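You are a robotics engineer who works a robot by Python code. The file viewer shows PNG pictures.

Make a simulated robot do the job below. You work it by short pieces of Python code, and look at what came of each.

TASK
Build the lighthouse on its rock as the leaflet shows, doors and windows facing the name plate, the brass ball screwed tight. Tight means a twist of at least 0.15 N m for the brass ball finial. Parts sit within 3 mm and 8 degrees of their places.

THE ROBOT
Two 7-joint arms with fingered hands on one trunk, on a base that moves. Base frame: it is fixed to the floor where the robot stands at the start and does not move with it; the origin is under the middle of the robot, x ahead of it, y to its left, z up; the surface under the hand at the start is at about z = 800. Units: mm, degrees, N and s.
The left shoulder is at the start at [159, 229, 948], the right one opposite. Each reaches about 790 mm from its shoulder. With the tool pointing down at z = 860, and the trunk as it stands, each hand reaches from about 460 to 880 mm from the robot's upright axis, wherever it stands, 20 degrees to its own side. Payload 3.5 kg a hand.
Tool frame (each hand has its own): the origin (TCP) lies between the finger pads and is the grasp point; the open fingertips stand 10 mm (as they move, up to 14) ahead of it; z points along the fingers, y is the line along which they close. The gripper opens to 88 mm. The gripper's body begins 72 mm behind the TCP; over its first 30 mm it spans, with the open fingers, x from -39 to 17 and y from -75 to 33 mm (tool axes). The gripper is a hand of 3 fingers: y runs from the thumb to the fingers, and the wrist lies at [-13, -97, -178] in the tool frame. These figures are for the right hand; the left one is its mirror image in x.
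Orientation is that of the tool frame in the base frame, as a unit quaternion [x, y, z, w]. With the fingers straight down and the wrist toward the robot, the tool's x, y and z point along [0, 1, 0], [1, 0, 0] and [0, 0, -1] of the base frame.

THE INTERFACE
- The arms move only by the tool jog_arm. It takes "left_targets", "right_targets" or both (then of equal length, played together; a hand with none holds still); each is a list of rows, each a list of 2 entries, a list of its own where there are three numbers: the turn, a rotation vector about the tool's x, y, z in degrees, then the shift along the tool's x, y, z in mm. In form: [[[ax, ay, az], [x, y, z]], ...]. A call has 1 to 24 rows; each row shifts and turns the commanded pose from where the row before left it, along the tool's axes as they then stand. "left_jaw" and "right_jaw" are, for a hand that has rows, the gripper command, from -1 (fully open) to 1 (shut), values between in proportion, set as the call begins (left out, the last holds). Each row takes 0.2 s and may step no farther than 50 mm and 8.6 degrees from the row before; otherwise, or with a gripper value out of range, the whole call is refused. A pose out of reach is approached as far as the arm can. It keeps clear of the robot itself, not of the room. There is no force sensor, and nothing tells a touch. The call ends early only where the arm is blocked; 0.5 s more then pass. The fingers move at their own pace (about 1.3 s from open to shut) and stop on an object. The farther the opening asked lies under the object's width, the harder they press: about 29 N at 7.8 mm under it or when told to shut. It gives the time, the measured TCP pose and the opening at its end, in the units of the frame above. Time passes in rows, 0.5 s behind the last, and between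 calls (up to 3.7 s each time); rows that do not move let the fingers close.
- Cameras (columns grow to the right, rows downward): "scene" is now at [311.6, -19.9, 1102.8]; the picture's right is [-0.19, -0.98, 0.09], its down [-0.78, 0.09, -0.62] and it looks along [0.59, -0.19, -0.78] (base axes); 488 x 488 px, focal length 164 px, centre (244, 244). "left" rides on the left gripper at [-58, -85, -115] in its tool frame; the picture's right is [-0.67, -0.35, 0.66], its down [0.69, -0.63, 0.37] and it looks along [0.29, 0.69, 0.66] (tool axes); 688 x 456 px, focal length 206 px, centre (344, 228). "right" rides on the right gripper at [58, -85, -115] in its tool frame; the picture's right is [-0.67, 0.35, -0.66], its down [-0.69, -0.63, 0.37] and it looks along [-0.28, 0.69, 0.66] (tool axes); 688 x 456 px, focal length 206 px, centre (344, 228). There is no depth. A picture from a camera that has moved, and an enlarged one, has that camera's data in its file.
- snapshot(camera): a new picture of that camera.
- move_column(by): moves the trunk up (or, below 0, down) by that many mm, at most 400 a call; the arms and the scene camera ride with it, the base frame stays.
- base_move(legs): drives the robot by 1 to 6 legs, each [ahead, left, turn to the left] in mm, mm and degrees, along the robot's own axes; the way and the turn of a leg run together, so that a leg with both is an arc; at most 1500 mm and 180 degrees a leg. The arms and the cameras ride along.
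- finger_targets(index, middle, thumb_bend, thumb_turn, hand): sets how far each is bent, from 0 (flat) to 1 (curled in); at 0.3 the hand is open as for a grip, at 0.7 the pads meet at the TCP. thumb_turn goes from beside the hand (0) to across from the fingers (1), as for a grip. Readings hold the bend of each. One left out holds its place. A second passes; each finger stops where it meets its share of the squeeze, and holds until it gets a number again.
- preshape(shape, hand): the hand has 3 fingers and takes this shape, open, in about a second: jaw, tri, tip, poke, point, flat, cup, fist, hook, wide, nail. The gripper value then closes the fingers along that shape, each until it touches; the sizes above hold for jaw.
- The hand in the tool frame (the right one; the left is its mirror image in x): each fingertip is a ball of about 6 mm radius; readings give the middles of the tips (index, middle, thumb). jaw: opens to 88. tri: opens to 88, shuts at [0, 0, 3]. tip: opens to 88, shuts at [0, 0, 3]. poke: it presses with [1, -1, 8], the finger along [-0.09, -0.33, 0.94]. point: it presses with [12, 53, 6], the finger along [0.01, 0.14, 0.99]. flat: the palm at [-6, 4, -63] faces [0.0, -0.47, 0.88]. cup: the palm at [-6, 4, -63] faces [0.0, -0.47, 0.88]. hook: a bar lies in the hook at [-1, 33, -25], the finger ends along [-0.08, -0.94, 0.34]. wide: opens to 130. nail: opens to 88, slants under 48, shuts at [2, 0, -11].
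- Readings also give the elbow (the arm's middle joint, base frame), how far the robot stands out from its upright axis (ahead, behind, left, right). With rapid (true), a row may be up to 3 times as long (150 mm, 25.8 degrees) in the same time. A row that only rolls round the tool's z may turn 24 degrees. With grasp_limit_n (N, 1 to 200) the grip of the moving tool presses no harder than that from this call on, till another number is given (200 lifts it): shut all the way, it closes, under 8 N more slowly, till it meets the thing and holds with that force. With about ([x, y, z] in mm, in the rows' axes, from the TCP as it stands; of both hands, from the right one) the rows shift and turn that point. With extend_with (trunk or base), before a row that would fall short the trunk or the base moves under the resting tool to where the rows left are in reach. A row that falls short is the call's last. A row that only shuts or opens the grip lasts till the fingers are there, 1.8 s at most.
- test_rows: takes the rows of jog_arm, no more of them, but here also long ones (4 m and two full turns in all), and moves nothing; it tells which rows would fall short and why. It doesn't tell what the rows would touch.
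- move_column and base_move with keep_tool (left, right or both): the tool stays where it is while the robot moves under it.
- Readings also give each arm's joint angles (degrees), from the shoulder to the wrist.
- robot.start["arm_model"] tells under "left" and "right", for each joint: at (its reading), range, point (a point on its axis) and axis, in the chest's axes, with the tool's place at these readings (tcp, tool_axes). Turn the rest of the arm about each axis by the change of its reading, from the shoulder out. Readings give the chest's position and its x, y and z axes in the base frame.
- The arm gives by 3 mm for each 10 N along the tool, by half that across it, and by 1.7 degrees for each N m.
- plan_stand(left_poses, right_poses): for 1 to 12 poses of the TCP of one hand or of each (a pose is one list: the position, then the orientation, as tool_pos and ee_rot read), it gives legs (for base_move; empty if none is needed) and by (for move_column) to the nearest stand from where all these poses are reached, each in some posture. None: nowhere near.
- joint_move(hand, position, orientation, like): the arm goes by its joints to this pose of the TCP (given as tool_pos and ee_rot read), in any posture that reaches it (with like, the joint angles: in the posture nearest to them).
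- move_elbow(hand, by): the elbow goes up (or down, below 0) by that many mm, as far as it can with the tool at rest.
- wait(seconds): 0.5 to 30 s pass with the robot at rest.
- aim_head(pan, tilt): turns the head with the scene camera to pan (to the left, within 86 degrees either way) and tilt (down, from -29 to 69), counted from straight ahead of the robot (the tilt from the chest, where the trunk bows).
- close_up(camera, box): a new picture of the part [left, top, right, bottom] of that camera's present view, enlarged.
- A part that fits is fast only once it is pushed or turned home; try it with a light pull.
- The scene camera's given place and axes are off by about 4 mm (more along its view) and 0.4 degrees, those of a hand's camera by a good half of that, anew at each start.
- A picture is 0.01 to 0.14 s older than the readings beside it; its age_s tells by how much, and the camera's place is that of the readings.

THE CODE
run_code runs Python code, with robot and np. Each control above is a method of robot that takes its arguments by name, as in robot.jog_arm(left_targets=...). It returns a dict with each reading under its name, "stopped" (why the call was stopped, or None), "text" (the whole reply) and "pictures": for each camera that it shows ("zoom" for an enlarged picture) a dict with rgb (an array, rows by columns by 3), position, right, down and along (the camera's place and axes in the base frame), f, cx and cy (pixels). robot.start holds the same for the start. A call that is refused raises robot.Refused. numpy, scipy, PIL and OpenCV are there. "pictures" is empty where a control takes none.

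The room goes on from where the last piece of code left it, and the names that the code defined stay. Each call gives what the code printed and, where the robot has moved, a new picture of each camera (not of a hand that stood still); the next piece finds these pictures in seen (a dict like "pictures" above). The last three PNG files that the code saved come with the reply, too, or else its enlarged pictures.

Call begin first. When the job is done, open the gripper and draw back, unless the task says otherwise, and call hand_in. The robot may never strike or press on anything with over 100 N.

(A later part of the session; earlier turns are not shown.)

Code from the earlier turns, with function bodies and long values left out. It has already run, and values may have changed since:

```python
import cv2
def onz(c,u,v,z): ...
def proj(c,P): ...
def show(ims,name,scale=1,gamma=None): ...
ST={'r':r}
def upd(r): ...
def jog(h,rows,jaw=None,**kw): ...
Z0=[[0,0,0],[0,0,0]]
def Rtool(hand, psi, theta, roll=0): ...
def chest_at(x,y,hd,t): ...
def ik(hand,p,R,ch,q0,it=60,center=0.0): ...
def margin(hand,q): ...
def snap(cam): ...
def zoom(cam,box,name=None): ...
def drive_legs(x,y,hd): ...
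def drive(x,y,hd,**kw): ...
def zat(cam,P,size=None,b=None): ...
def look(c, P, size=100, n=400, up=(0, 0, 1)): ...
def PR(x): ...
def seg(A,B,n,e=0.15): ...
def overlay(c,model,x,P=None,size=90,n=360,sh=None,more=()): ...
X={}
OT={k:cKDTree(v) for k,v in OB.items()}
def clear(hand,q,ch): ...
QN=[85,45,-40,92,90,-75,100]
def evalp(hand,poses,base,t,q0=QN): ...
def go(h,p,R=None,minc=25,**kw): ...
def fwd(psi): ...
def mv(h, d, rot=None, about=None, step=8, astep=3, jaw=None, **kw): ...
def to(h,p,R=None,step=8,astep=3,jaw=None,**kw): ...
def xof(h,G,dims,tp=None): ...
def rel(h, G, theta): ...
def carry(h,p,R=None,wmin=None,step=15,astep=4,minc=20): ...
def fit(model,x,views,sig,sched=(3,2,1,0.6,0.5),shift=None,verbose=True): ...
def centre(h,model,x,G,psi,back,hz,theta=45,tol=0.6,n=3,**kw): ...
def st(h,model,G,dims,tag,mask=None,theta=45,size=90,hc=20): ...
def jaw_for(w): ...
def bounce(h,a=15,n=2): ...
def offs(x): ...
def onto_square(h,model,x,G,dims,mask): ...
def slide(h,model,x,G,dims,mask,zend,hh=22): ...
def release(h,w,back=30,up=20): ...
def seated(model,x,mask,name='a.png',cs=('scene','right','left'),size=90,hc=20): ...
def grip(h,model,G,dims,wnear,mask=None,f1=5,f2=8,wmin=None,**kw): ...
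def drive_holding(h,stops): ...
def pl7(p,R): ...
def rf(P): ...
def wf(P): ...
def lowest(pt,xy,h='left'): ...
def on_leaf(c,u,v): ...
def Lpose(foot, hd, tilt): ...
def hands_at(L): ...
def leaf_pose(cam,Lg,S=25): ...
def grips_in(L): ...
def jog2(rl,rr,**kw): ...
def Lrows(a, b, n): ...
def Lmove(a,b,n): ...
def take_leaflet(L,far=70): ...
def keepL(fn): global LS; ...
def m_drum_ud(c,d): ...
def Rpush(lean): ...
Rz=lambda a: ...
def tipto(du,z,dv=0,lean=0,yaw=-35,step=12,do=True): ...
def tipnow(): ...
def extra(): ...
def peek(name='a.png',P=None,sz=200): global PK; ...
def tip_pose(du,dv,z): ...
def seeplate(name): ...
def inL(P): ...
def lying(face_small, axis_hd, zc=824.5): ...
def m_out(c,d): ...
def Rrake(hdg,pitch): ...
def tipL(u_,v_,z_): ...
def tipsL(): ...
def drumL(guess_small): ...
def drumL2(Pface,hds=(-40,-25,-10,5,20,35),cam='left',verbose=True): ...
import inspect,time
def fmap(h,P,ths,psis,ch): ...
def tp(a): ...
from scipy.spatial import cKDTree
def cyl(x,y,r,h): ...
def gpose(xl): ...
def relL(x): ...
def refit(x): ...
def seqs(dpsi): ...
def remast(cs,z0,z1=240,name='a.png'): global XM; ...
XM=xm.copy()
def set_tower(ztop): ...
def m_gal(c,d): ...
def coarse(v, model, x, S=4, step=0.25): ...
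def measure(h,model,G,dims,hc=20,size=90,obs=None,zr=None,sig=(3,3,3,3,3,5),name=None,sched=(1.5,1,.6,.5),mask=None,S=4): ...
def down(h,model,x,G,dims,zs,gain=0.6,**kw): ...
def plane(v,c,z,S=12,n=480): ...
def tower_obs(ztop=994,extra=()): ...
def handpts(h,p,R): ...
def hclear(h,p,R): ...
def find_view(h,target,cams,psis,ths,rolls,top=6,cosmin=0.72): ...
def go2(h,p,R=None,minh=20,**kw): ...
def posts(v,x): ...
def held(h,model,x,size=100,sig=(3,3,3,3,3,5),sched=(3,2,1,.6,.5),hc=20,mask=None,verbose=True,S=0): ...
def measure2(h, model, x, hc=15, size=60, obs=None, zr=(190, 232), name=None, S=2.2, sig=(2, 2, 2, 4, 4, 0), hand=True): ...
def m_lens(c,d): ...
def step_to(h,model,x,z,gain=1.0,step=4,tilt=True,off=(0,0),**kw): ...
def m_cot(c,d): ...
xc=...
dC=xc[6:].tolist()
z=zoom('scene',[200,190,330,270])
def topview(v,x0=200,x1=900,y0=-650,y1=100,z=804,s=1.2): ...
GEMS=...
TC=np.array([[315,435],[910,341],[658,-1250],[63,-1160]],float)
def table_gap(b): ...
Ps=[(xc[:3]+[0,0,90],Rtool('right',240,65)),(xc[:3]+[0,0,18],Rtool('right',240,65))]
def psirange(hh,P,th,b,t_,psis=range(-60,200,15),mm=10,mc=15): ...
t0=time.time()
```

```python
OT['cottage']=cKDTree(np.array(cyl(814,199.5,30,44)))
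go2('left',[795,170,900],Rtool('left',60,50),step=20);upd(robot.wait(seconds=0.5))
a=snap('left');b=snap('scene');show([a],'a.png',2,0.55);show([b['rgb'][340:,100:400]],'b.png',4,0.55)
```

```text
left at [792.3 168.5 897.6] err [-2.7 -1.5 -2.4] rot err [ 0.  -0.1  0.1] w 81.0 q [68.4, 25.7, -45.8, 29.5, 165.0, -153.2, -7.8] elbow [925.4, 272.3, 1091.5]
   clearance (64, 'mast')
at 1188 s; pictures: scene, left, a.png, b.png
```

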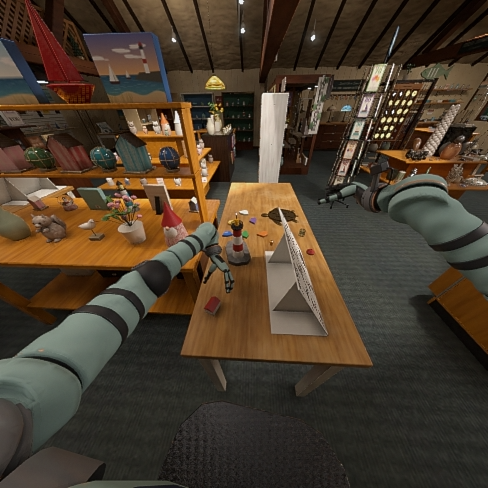

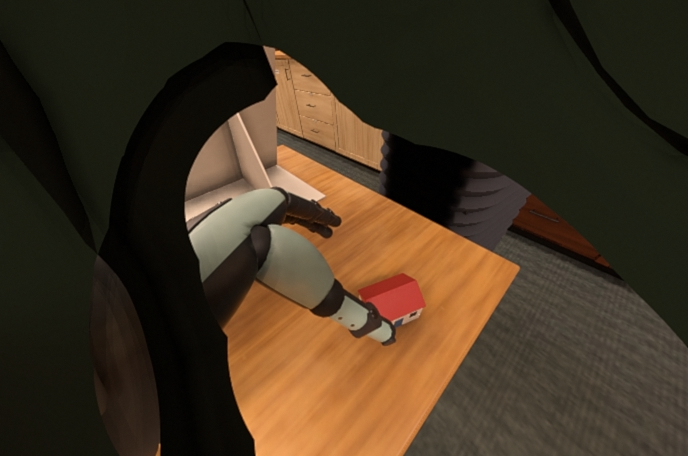

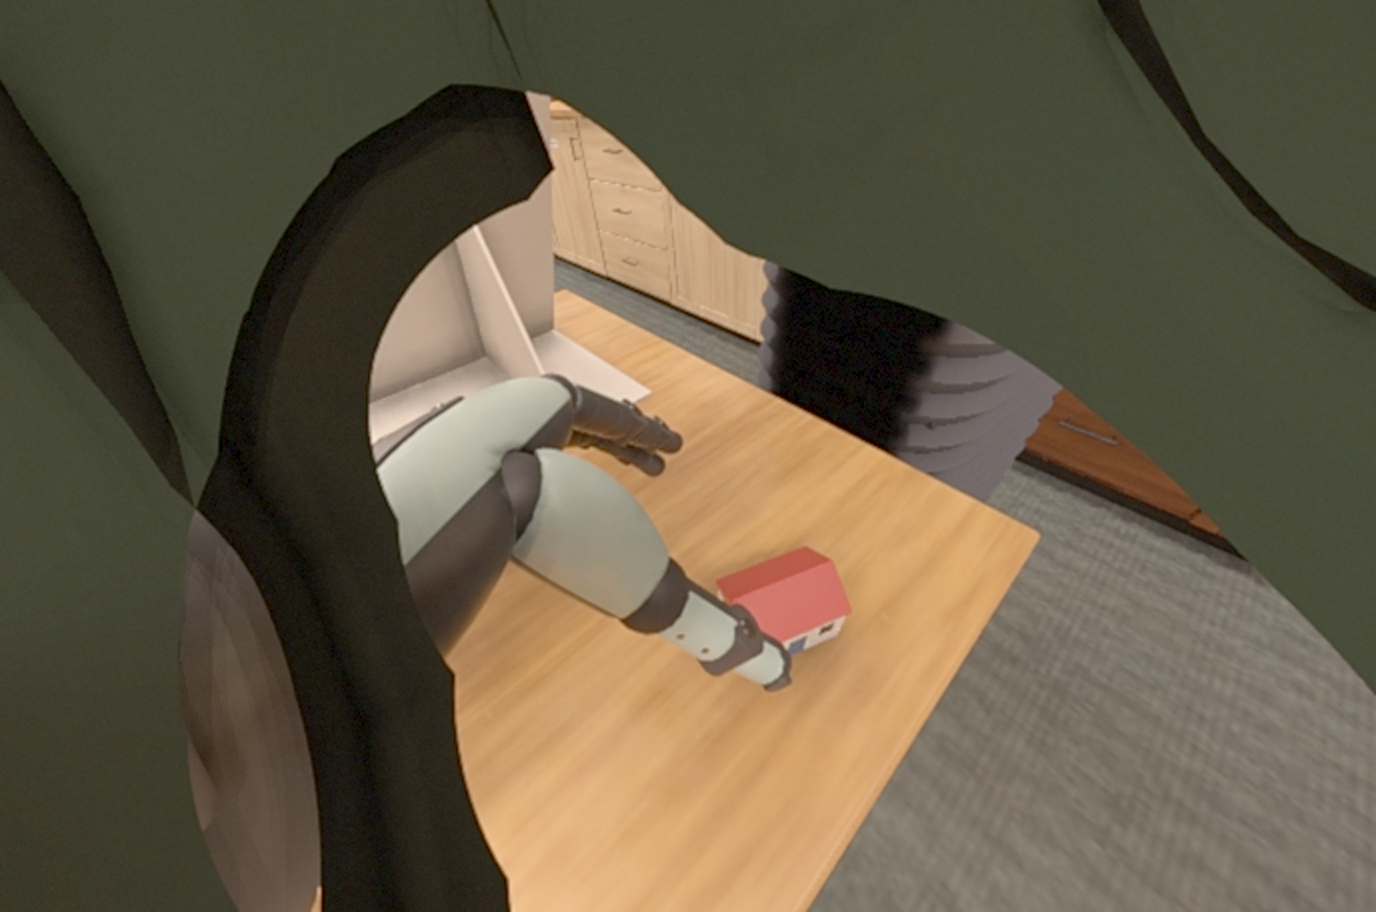

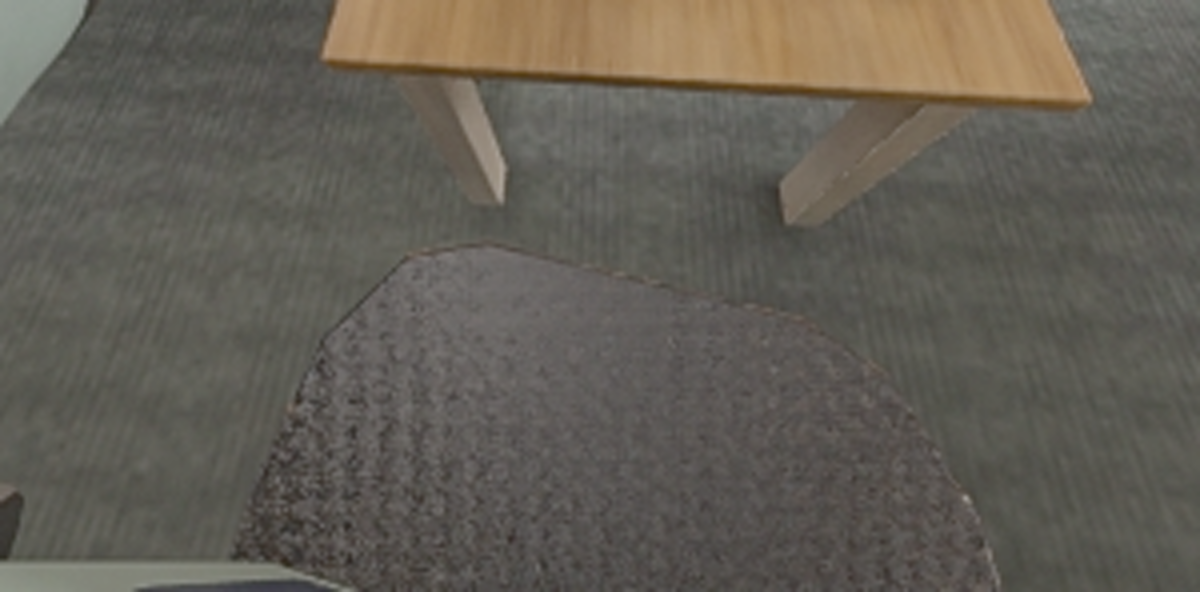

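```python
go2('left',[800,170,920],Rtool('left',70,80),step=20,astep=4)
go2('left',[830,240,930],Rtool('left',100,48),step=20,astep=4);upd(robot.wait(seconds=0.5))
a=snap('left');b=snap('scene');show([a],'a.png',2,0.55)
```

```text
left at [800.5 170.1 919.8] err [ 0.5  0.1 -0.2] rot err [ 0.   0.4 -0.2] w 81.0 q [43.9, 37.3, -18.4, 83.3, 129.3, -124.5, -13.2] elbow [1041.7, 324.1, 1022.1]
   clearance (129, 'cottage')
left at [830.  239.3 930.1] err [ 0.  -0.7  0.1] rot err [0.  0.1 0. ] w 81.0 q [31.5, 47.5, -18.3, 91.8, 141.8, -110.4, 15.5] elbow [1108.5, 366.6, 1017.5]
   clearance (112, 'cottage')
at 1198 s; pictures: scene, left, a.png
```

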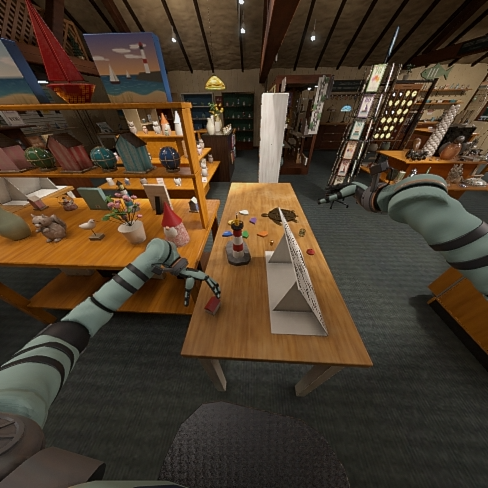

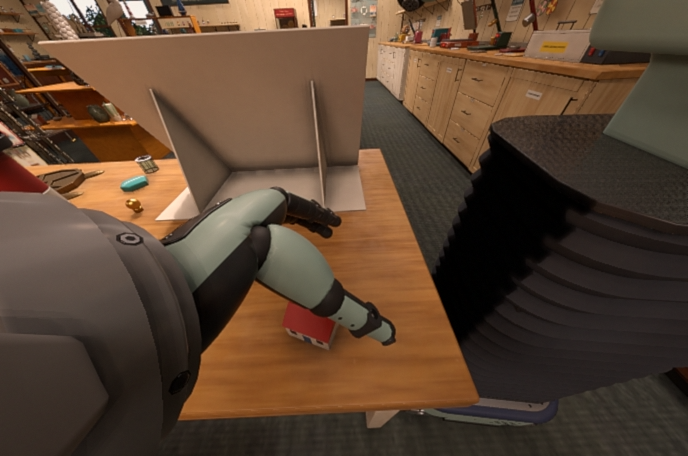

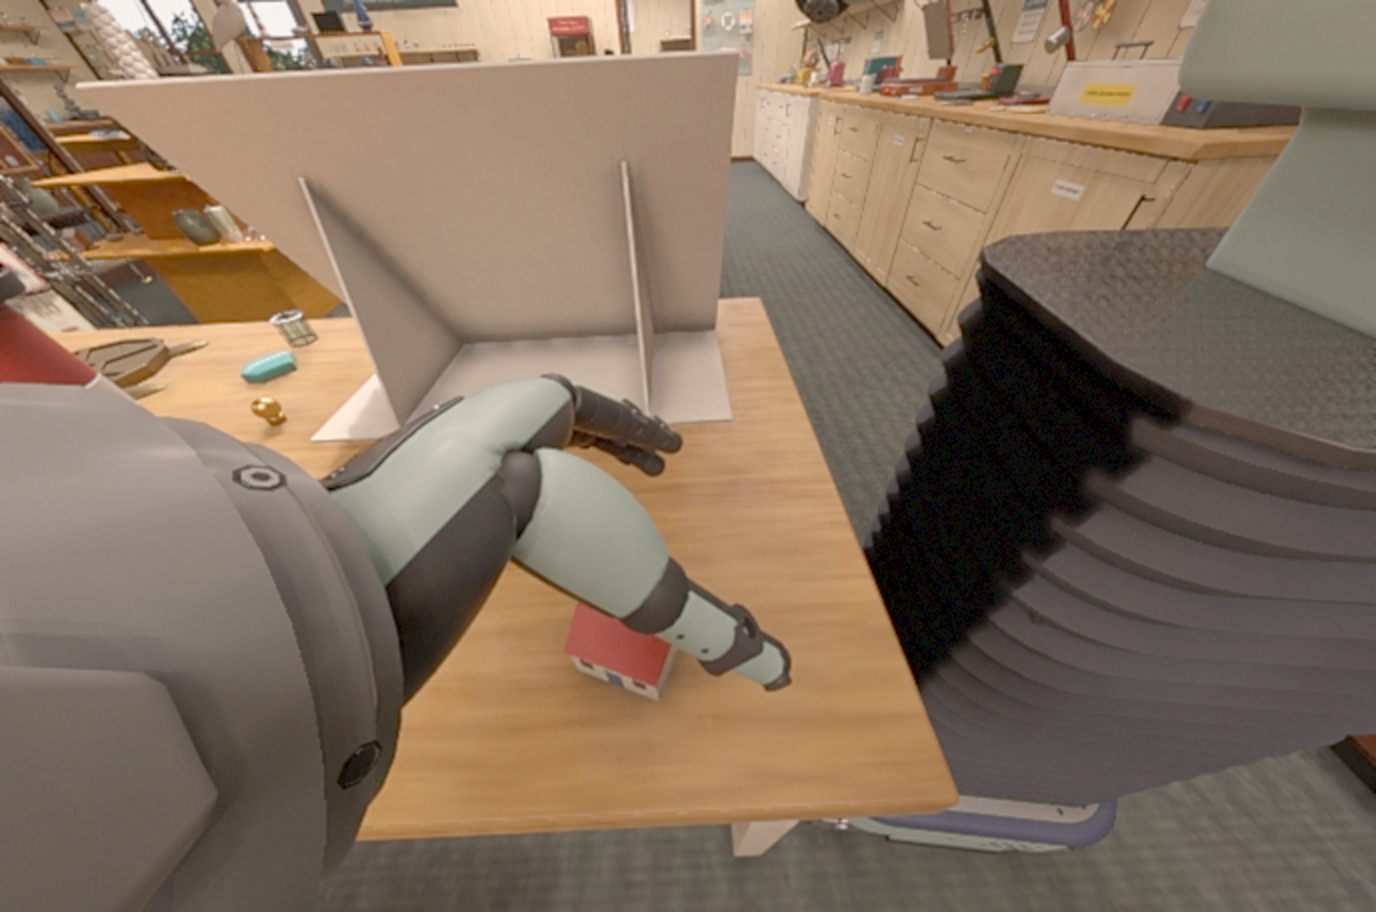

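```python
bb=np.array(ST['r']['robot x, y, heading']);c_,s_=np.cos(np.radians(bb[2])),np.sin(np.radians(bb[2]))
loc=lambda P:np.round([(P[0]-bb[0])*c_+(P[1]-bb[1])*s_,-(P[0]-bb[0])*s_+(P[1]-bb[1])*c_]).astype(int).tolist()
So=[(100+u/4,340+v/4) for u,v in [(235,550),(325,340),(410,258),(485,243),(640,280),(790,315),(880,370),(960,490),(995,580)]]
Lo=[(u/2,v/2) for u,v in [(1370,452),(1190,400),(1100,342),(985,262),(990,243),(1050,231),(1220,229)]]
for z in (800,840,880,900):
    print(z,'scene',[loc(onz(b,u,v,z)) for u,v in So]);print('    left',[loc(onz(a,u,v,z)) for u,v in Lo])
print('chassis',[loc(onz(a,u/2,v/2,180)) for u,v in [(855,820),(1000,838),(1105,825)]])
```

```text
800 scene [[47, 192], [126, 179], [170, 141], [185, 93], [186, -11], [186, -106], [172, -158], [134, -193], [108, -204]]
    left [[-156, -11], [-72, -82], [-60, -201], [-46, -485], [-98, -589], [-239, -660], [-537, -658]]
840 scene [[53, 181], [127, 169], [168, 132], [182, 88], [182, -9], [183, -98], [170, -146], [134, -179], [109, -189]]
    left [[-72, 37], [0, -23], [10, -123], [21, -362], [-22, -450], [-141, -510], [-392, -508]]
880 scene [[59, 169], [127, 158], [165, 124], [179, 83], [179, -8], [179, -90], [167, -135], [134, -166], [111, -175]]
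    left [[13, 85], [71, 36], [79, -45], [89, -239], [54, -310], [-43, -359], [-247, -358]]
900 scene [[62, 163], [127, 152], [164, 120], [177, 80], [177, -7], [178, -86], [166, -129], [134, -159], [112, -167]]
    left [[56, 109], [107, 66], [114, -6], [123, -178], [91, -241], [6, -284], [-175, -283]]
chassis [[158, 190], [-56, 192], [-222, 162]]
at 1198 s; pictures: none, as the robot has not moved
```

```python
def table_gap(b,a_=200,w_=175,r_=80):
    A=np.radians(np.arange(0,360,5)+2.5);P=np.c_[np.sign(np.cos(A))*(a_-r_)+r_*np.cos(A),np.sign(np.sin(A))*(w_-r_)+r_*np.sin(A)]
    c,s=np.cos(np.radians(b[2])),np.sin(np.radians(b[2]));W=P@np.array([[c,s],[-s,c]])+b[:2]
    return round(min(-cv2.pointPolygonTest(TC.astype(np.float32),(float(p[0]),float(p[1])),True) for p in W))
OT.pop('cottage');psi=60;th=88;R=Rtool('left',psi,th);h='left'
g=xc[:3]+[0,0,18]+fwd(psi)*1.0
go2('left',g+[0,0,75],R,step=20,astep=4,jaw=jaw_for(66));to(h,g+[0,0,35],R,step=10)
x,G,v=held(h,m_cot,xc,sig=(3,3,1,0,0,2),size=90,S=4);print('rel',rel(h,G,th))
to(h,g,R,step=6)
x,G,v=held(h,m_cot,xc,sig=(3,3,1,0,0,2),size=90,S=4);print('rel',rel(h,G,th))
x,G=centre(h,m_cot,x,G,psi,1.0,18,theta=th,size=90,tol=1.0,n=2,S=3)
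show([overlay(zat(h,x[:3]+[0,0,20],90),m_cot,x,size=110,n=500)],'a.png',1,0.7);print(ST['r']['left_joint angles'])
```

```text
left at [815.3 201.8 895.8] err [0.7 1.4 2. ] rot err [ 0.  -0.5  0.3] w 64.4 q [34.8, 36.2, -14.9, 93.8, 125.6, -126.3, -22.0] elbow [1057.4, 361.5, 993.2]
   clearance (144, 'table')
left at [816.1 200.9 853. ] err [ 1.5  0.5 -0.8] [ 0.2  0.  -0.2] w 64.4 q [32.0, 31.5, -12.9, 89.1, 119.7, -126.3, -28.9] (102, 'table')
[815.97, 199.09, 799.17, 0.0, 0.0, -30.21, 18.85, 25.74, 27.76, 20.59, 27.2, 43.25] sd [0.15, 0.05, 0.23, 0.15] inl [74] of 116 rms 0.10
rel [-2.2 -1.5 53.2]
left at [813.1 200.2 817.4] err [-1.6 -0.2 -1.4] [-0.1 -0.  -0.1] w 64.4 q [30.2, 27.9, -12.0, 84.8, 113.2, -123.9, -35.7] (67, 'table')
[816.2, 199.39, 798.76, 0.0, 0.0, -29.98, 18.85, 25.74, 27.76, 20.59, 27.2, 43.25] sd [0.17, 0.05, 0.23, 0.16] inl [65] of 116 rms 0.07
rel [-0.1 -3.  18.7]
rel [-0.  -1.2 16.7]
[30.2, 28.1, -11.8, 84.5, 113.2, -123.9, -36.2]
at 1207 s; pictures: scene, left, a.png
```

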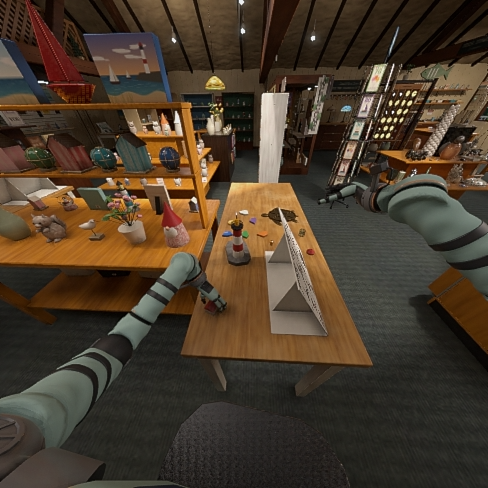

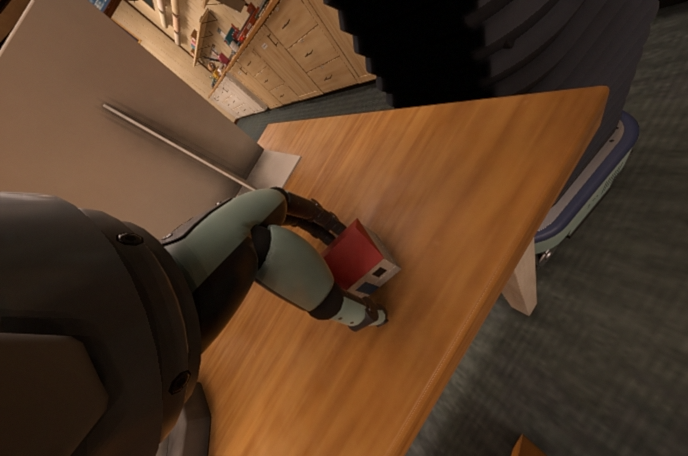

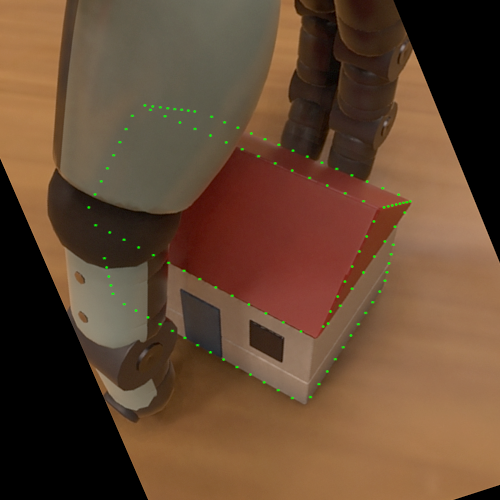

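```python
m_cot.S=3
jog(h,[Z0],jaw=jaw_for(50),grasp_limit_n=5);jog(h,[Z0],jaw=1,grasp_limit_n=5);jog(h,[Z0]*2);G=st(h,m_cot,G,dC,'closed',theta=th)
jog(h,[Z0]*3,jaw=1,grasp_limit_n=15);G=st(h,m_cot,G,dC,'firm',theta=th)
mv(h,[-5,0,8],step=3);G=st(h,m_cot,G,dC,'lifted',theta=th)
i1=overlay(ST['gv'][0],m_cot,ST['gv'][1],size=110,n=450)
upd(robot.wait(seconds=10));bounce(h,15,3);G=st(h,m_cot,G,dC,'tested',theta=th)
upd(robot.wait(seconds=30));G=st(h,m_cot,G,dC,'tested',theta=th)
show([i1,overlay(ST['gv'][0],m_cot,ST['gv'][1],size=110,n=450)],'a.png',1,0.7)
```

```text
closed t 1209.6 w 33.4 rel [ 0.1 -1.6 16.8] z 800.1 tilt [ 0.2 -0.1] yaw -30.3 inl [70] [[-4.9, 21.8, 3.0], [9.1, 23.2, 3.0], [-0.1, -23.6, 3.4]]
firm t 1210.3 w 31.5 rel [-0.  -1.4 16.8] z 799.9 tilt [ 0.1 -0.3] yaw -29.4 inl [69] [[-4.9, 21.8, 3.0], [9.1, 22.3, 2.8], [-0.8, -23.8, 2.8]]
lifted t 1211.4 w 31.4 rel [ 0.  -1.4 16.9] z 808.2 tilt [-0.  -0.4] yaw -29.2 inl [72] [[-4.9, 21.8, 3.0], [9.1, 22.3, 2.8], [-0.8, -23.8, 2.8]]
tested t 1224.1 w 31.0 rel [-0.3 -1.8 16.8] z 809.2 tilt [ 0.1 -0.5] yaw -29.9 inl [74] [[-4.6, 21.4, 3.0], [9.1, 22.3, 2.8], [0.1, -25.1, 2.2]]
tested t 1254.1 w 30.9 rel [-0.1 -1.9 16.9] z 809.2 tilt [ 0.8 -0.5] yaw -30.1 inl [73] [[-4.6, 21.4, 3.0], [9.9, 21.3, 3.3], [-0.8, -24.3, 3.4]]
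at 1254 s; pictures: scene, left, a.png
```

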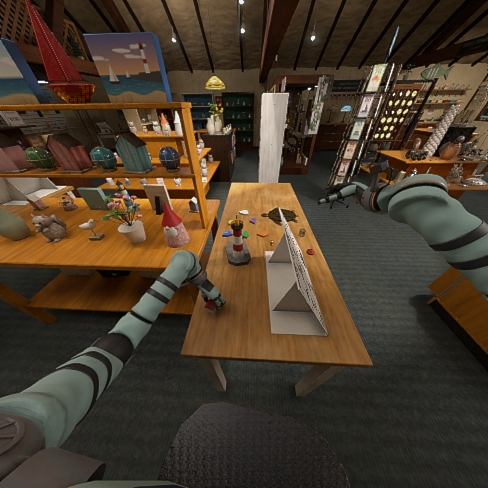

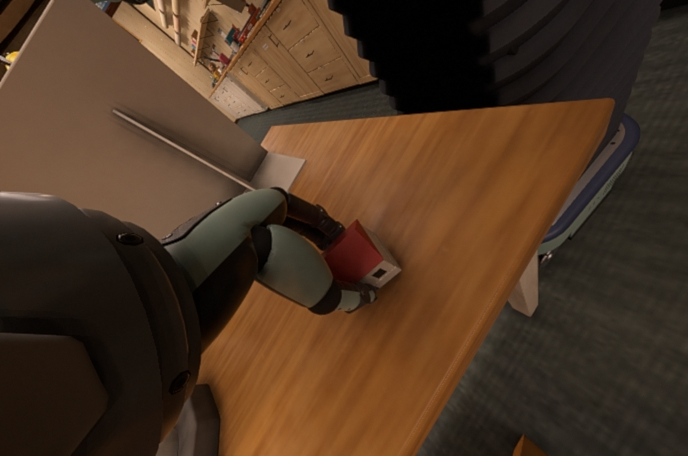

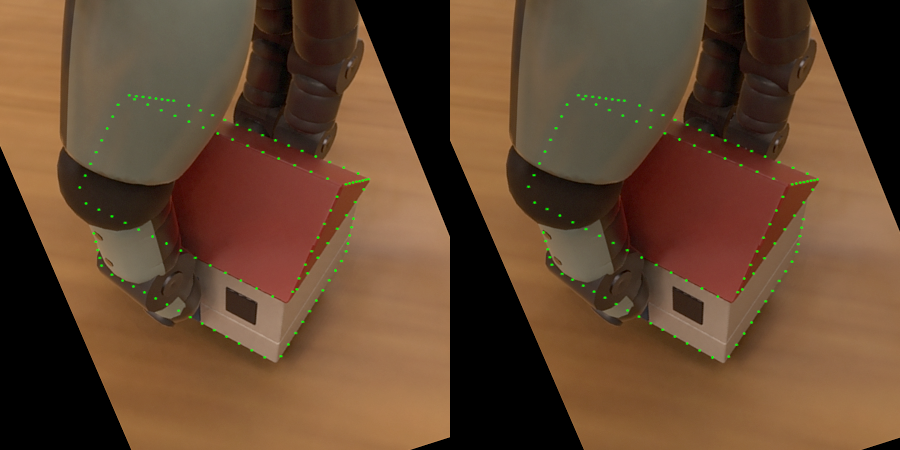

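```python
carry(h,[780,190,880],Rtool('left',90,88),step=15,astep=4)
carry(h,[730,170,1000],Rtool('left',150,65),step=20,astep=5)
carry(h,[670,130,1170],Rtool('left',170,15),step=20,astep=5);upd(robot.wait(seconds=0.5))
x,G,v=held(h,m_cot,xof(h,G,dC),size=90);p,R=PR(x)
vr=zat('right',p,80);vr['position'],p
show([look(vr,p,80,600),overlay(v,m_cot,x,size=110,n=600)],'a.png',1,0.7)
b=snap('scene');print('rack',onz(b,337,208,0))
```

```text
left at [779.5 189.5 881.1] err [-0.5 -0.5  1.1] [ 0.2  0.2 -0.1] w 30.9 q [28.8, 27.3, -8.9, 100.4, 99.6, -112.2, -6.5] (129, 'table')
left at [730.8 171.5 999.4] err [ 0.8  1.5 -0.6] [-0.1  0.4  0.4] w 30.4 q [35.2, 27.7, -7.9, 115.3, 83.1, -109.4, 68.9] (144, 'table')
left at [ 668.9  128.6 1169. ] err [-1.1 -1.4 -1. ] [-0.1 -0.3 -0.4] w 30.4 q [43.3, 12.7, 7.3, 111.8, 77.3, -90.2, 90.4] (114, 'table')
[653.85, 133.47, 1163.62, 13.2, 72.67, 80.25, 18.85, 25.74, 27.76, 20.59, 27.2, 43.25] sd [0.18, 0.11, 0.12, 0.26, 0.15, 0.24] inl [67] of 116 rms 0.09
rack [-1181.3 -1915.3     0. ]
at 1262 s; pictures: scene, left, a.png
```

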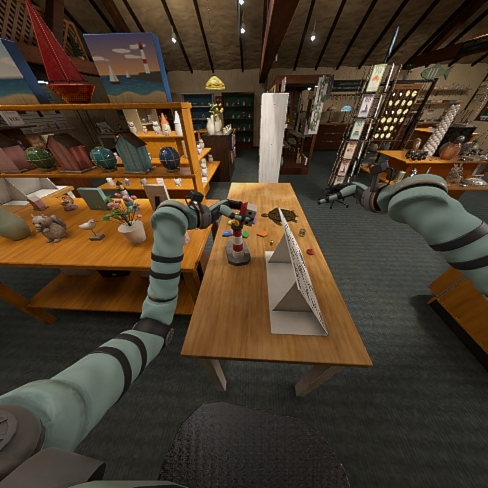

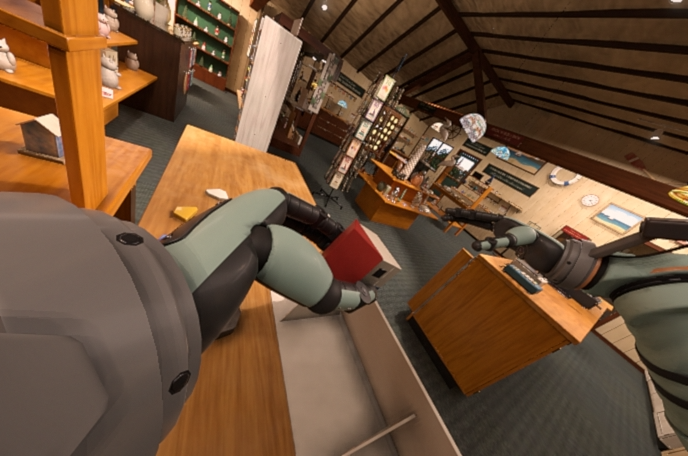

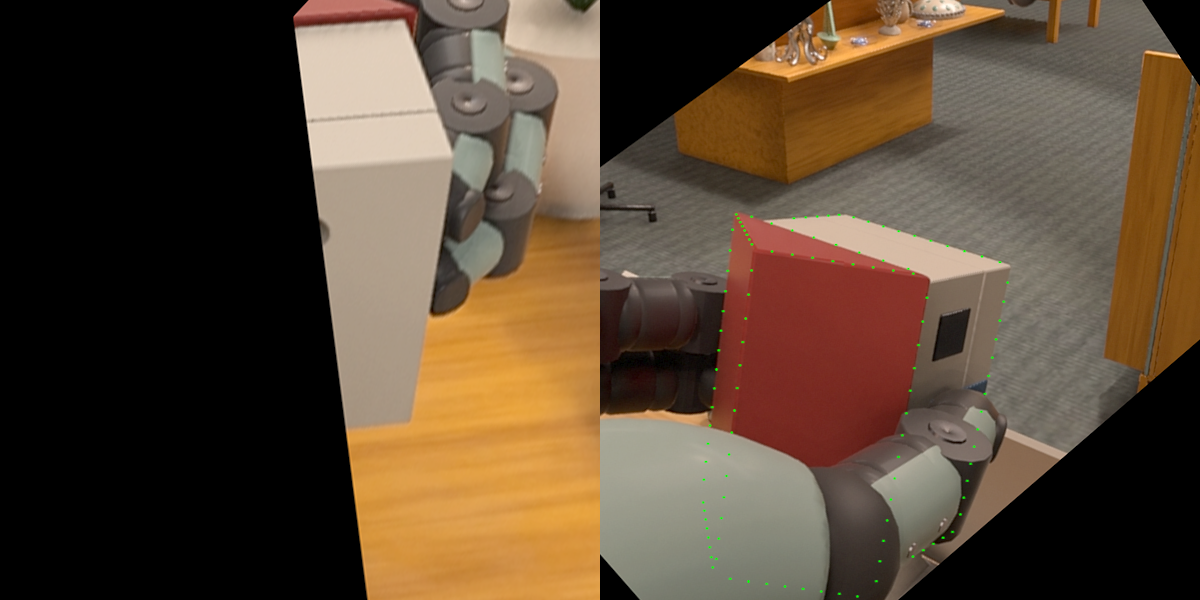

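```python
go('right',[470,150,1180],Rtool('right',-10,15),step=20,astep=5);upd(robot.wait(seconds=0.5))
x,G,v=held(h,m_cot,xof(h,G,dC),size=90);p,R=PR(x)
vr=zat('right',p,80)
def m_base(c,d):
    a,b=d[:2];Q=[[a,b,0],[-a,b,0],[-a,-b,0],[a,-b,0]];return [seg(Q[i],Q[(i+1)%4],14,0.08) for i in range(4)]
o,r_,u_,s=coarse(vr,m_base,x,6);x2=x.copy();x2[:3]+=o[0]*r_+o[1]*u_
x2=fit(m_base,x2,[vr],[2,2,2,1,1,1,0,0,0,0,0,0],(1.5,1,.6,.5));p,R=PR(x2)
a_=np.linspace(-32,32,640);P=(p+a_[None,:,None]*R[:,1]+a_[:,None,None]*R[:,0]).reshape(-1,3);uv=(proj(vr,P)-0.5).reshape(640,640,2).astype(np.float32)
im=cv2.remap(vr['rgb'],uv[...,0],uv[...,1],cv2.INTER_CUBIC)
for k in (-14,0,14): cv2.drawMarker(im,(320+k*10,320),(0,255,0),0,10,1)
show([overlay(vr,m_base,x2,p,80,640),im],'a.png',1,0.9)
```

```text
right at [ 472.   147.8 1179. ] err [ 2.  -2.2 -1. ] rot err [-0.4 -0.   0.2] w 85.8 q [53.8, 50.5, -22.1, 92.3, 113.6, -51.7, 64.0] elbow [261.4, 531.7, 1097.5]
   clearance (166, 'leaflet')
[653.83, 133.61, 1163.63, 13.24, 72.64, 80.25, 18.85, 25.74, 27.76, 20.59, 27.2, 43.25] sd [0.19, 0.13, 0.12, 0.27, 0.15, 0.25] inl [63] of 116 rms 0.08
[652.73, 133.83, 1162.5, 13.09, 73.06, 80.63, 18.85, 25.74, 27.76, 20.59, 27.2, 43.25] sd [0.63, 0.29, 0.24, 0.45, 0.21, 0.33] inl [54] of 56 rms 0.04
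at 1265 s; pictures: scene, right, a.png
```

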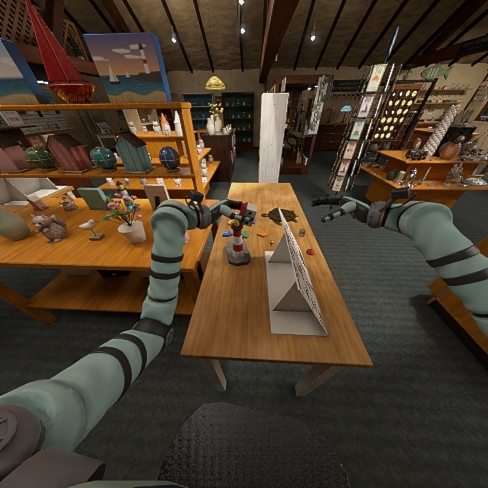

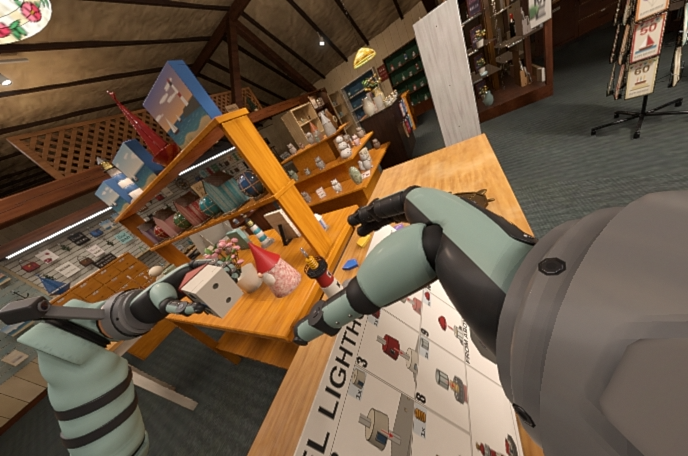

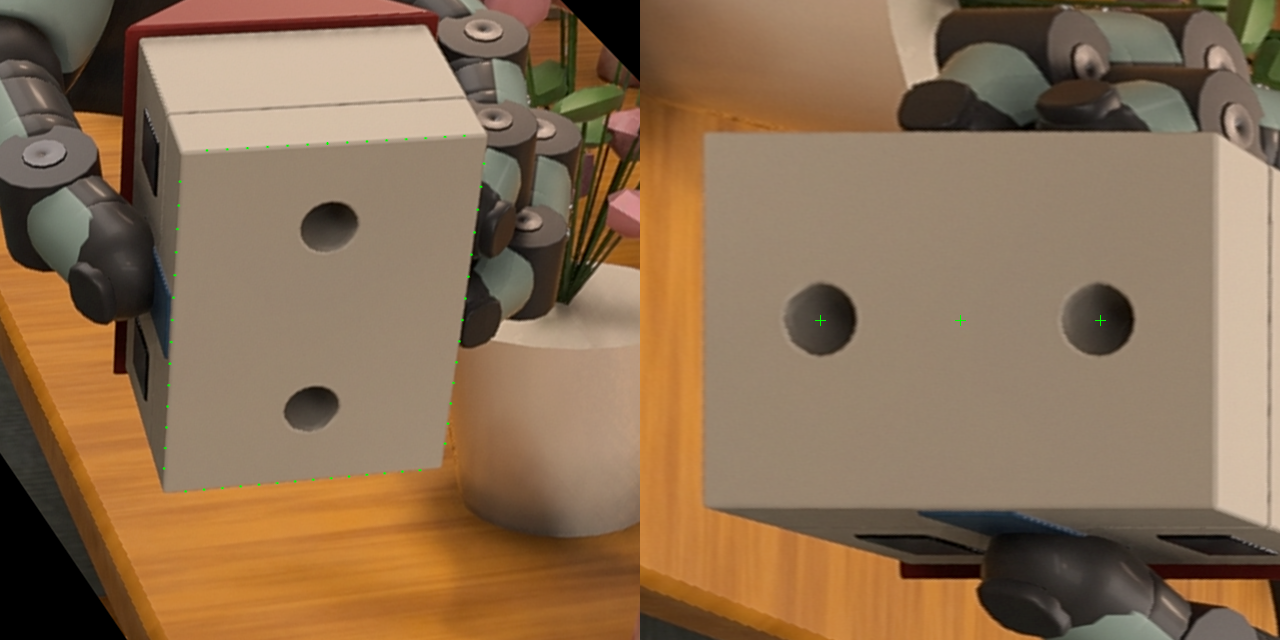

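```python
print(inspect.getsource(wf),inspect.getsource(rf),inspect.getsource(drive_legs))
def W(a,l,z):
    b=ST['r']['robot x, y, heading'];return np.r_[b[0],b[1],z]+fwd(b[2])*a+fwd(b[2]+90)*l
hd0=ST['r']['robot x, y, heading'][2]
go('right',W(480,-200,1200),Rtool('right',hd0+45,25),step=25)
carry('left',W(490,110,1170),Rtool('left',hd0-55,45),step=20,astep=5)
G=st('left',m_cot,G,dC,'tucked',theta=88);print(ST['r']['stands out'],ST['r']['left_elbow'],ST['r']['right_elbow'])
```

```text
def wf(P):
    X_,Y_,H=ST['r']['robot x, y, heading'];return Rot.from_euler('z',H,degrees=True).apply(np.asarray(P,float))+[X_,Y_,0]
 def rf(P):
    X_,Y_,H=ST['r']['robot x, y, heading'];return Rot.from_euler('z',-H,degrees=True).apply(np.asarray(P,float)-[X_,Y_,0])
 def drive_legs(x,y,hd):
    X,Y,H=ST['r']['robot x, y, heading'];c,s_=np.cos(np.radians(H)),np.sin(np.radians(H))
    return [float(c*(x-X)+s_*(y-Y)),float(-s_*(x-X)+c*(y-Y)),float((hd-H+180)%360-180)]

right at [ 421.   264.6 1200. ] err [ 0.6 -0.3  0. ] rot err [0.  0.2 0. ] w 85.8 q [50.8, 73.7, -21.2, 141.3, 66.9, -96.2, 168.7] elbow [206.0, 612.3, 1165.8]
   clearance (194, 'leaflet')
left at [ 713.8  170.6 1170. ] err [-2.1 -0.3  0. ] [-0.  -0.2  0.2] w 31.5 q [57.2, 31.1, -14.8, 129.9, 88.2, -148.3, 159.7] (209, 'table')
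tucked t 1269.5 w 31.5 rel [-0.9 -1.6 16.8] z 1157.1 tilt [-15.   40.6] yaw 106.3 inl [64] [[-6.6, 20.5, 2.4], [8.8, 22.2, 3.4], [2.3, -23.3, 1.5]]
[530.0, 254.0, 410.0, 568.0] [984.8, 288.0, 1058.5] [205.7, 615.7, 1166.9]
at 1269 s; pictures: scene, right, left, 2755_zoom.png
```

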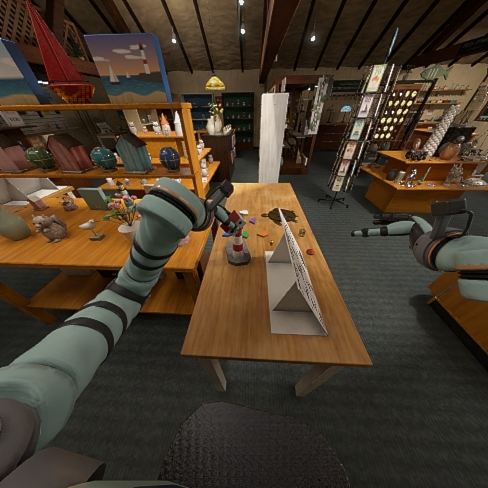

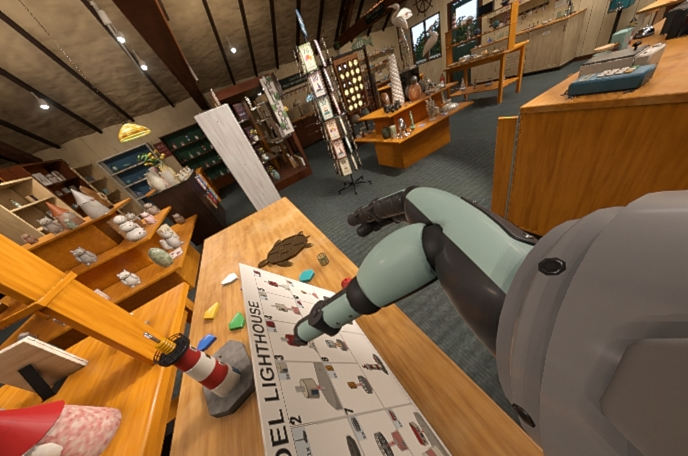

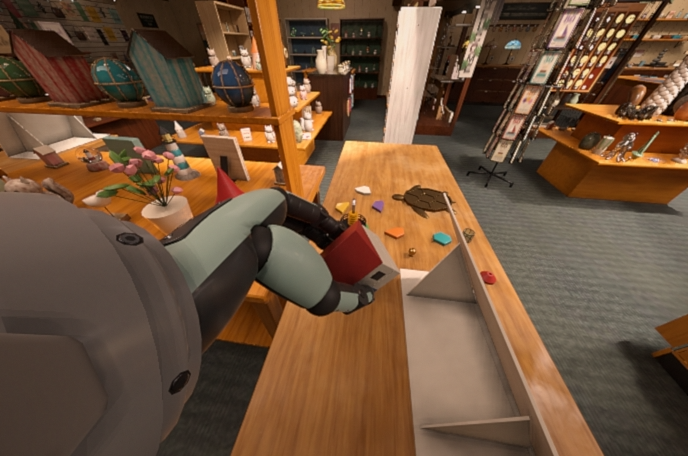

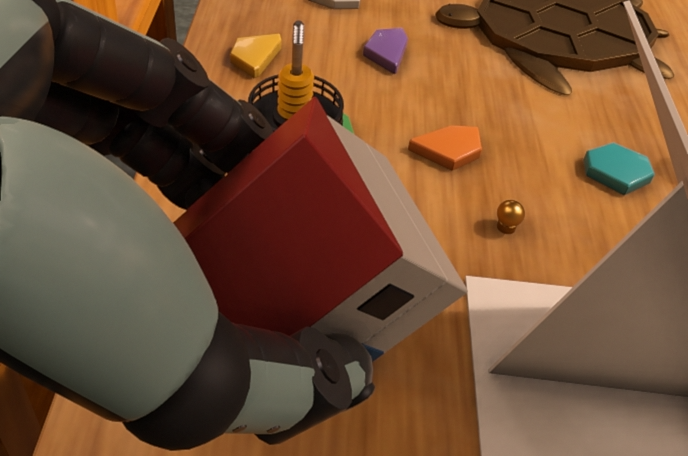

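```python
go('right',W(540,-220,1210),Rtool('right',hd0+65,25),step=25)
carry('left',W(540,170,1200),Rtool('left',hd0-80,35),step=20,astep=4)
G=st('left',m_cot,G,dC,'tucked',theta=88);print(ST['r']['stands out'],ST['r']['left_elbow'],ST['r']['right_elbow']);G0=G
def chk(tag):
    global G
    G=st('left',m_cot,G,dC,tag,theta=88)
    if np.abs(G[0]-G0[0]).max()>2.5 or ST['r']['left_gripper_width']<27 or ST['r']['stopped']: raise RuntimeError('check '+str(ST['r']['stopped']))
drive(745,890,hd0);chk('back')
drive(300,890,hd0);chk('side')
```

```text
right at [ 383.9  214.1 1210.9] err [-0.9  1.5  0.9] rot err [-0.2  0.2 -0. ] w 85.8 q [45.1, 74.3, -15.0, 118.8, 78.0, -58.3, 119.2] elbow [201.3, 630.6, 1158.2]
   clearance (246, 'leaflet')
left at [ 761.2  107.7 1201. ] err [1.2 1.3 1. ] [ 0.1  0.1 -0.3] w 31.4 q [52.4, 26.3, 13.8, 110.5, 92.8, -119.3, 101.1] (187, 'table')
tucked t 1272.6 w 31.4 rel [ 0.2 -1.7 17.2] z 1191.3 tilt [ 5.9 53.5] yaw 83.8 inl [72] [[-6.6, 20.5, 2.4], [8.9, 20.5, 2.5], [0.6, -23.1, 2.1]]
[598.0, 254.0, 398.0, 581.0] [981.8, 301.7, 1035.7] [201.3, 630.6, 1158.2]
base [737.8, 892.0, -105.7] [597.0, 264.0, 397.0, 581.0]
back t 1274.9 w 30.9 rel [ 0.2 -1.5 17.3] z 1190.9 tilt [ 5.4 53. ] yaw 86.7 inl [71] [[-4.1, 21.0, 2.1], [9.6, 20.7, 2.5], [-1.8, -25.0, 2.8]]
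base [311.1, 890.9, -106.2] [598.0, 265.0, 398.0, 581.0]
side t 1278.1 w 31.0 rel [-0.9 -1.6 17.4] z 1189.6 tilt [ 5.9 52.9] yaw 84.0 inl [74] [[-4.1, 21.0, 2.1], [9.9, 22.0, 3.6], [0.6, -23.4, 3.1]]
at 1278 s; pictures: scene, right, left, 2765_zoom.png, 2769_zoom.png, 2773_zoom.png
```

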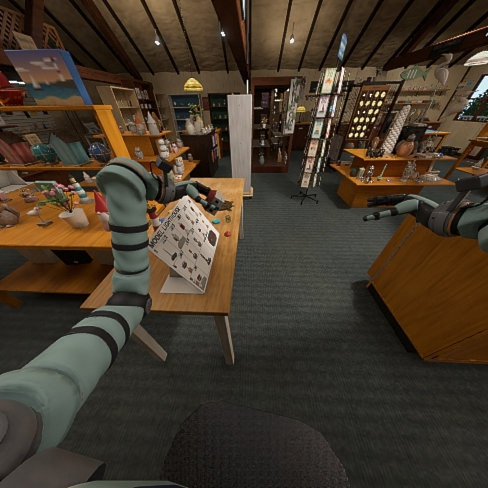

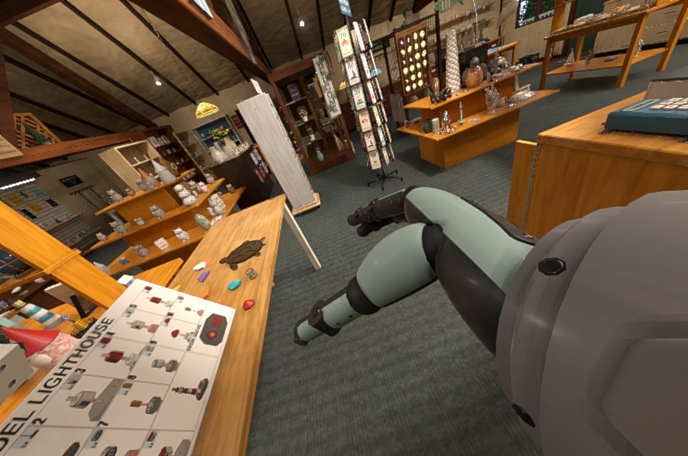

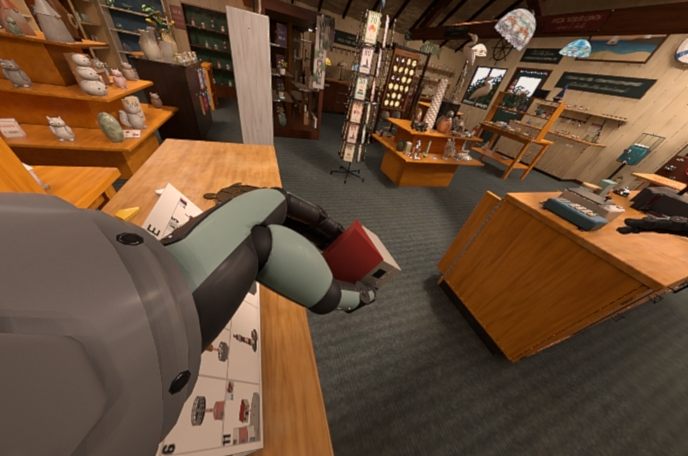

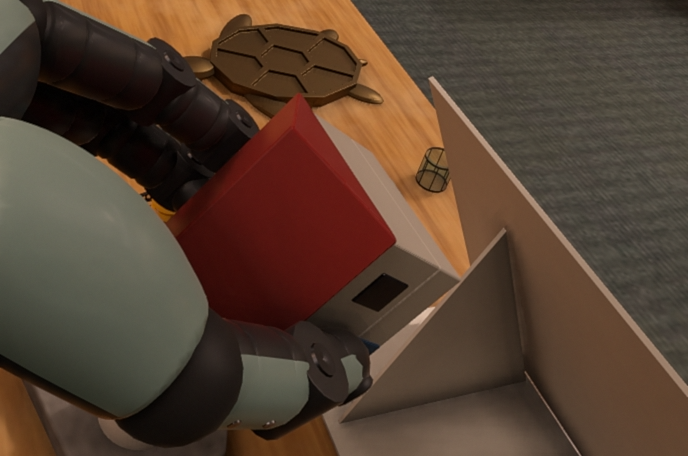

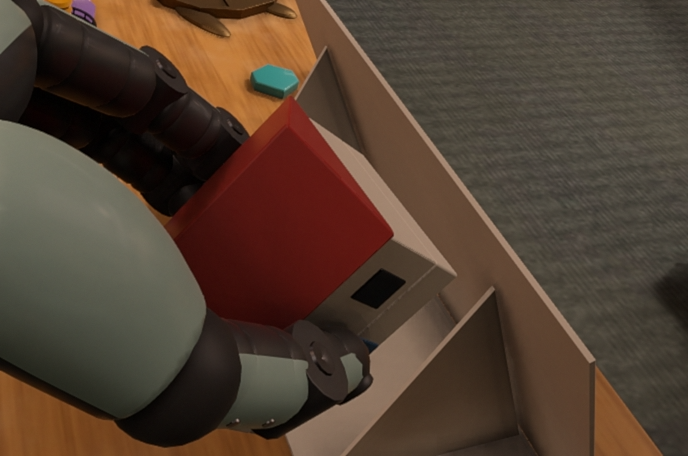

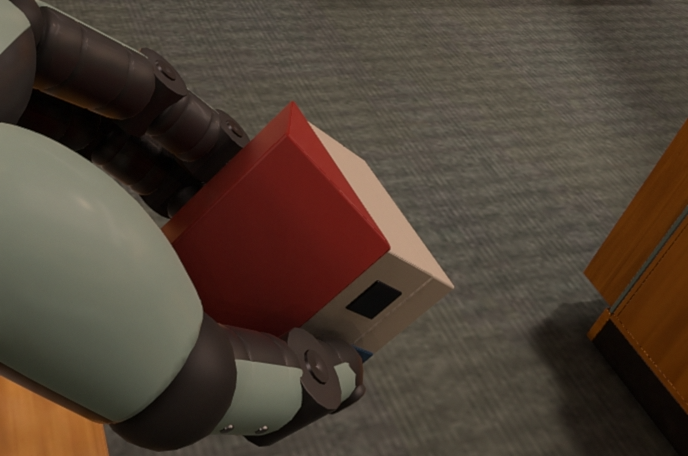

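```python
drive(-200,880,-106);chk('corner')
drive(-200,880,-8);chk('turned')
drive(-200,200,-8);chk('along')
drive(-200,-520,-8);chk('front')
upd(robot.aim_head(pan=0,tilt=40));show([snap('scene')],'a.png',1.5)
```

```text
base [-195.1, 879.9, -106.3] [598.0, 249.0, 398.0, 581.0]
corner t 1281.7 w 31.0 rel [-0.9 -1.5 17.5] z 1189.5 tilt [ 6.2 52.8] yaw 83.5 inl [73] [[-4.1, 21.0, 2.1], [9.9, 22.0, 3.6], [0.6, -23.4, 3.1]]
base [-205.4, 882.1, -10.3] [598.0, 248.0, 398.0, 581.0]
turned t 1286.3 w 30.0 rel [-0.2 -1.4 17.3] z 1190.7 tilt [-54.5   1.2] yaw 179.9 inl [66] [[-5.2, 21.1, 2.6], [9.9, 22.0, 3.6], [-0.6, -23.1, 3.6]]
base [-198.7, 201.7, -8.4] [598.0, 255.0, 398.0, 581.0]
along t 1290.9 w 30.0 rel [-0.1 -1.5 17.2] z 1190.6 tilt [-54.4  -0.6] yaw -178.3 inl [73] [[-5.2, 21.1, 2.6], [9.0, 21.5, 3.2], [-0.6, -23.1, 3.6]]
base [-197.3, -503.7, -8.3] [598.0, 260.0, 397.0, 582.0]
front t 1295.2 w 30.0 rel [-0.1 -1.3 17.3] z 1190.1 tilt [-54.3  -1.2] yaw -178.0 inl [70] [[-5.2, 21.1, 2.6], [9.0, 21.5, 3.2], [-0.6, -23.1, 3.6]]
at 1296 s; pictures: scene, right, left, a.png
```

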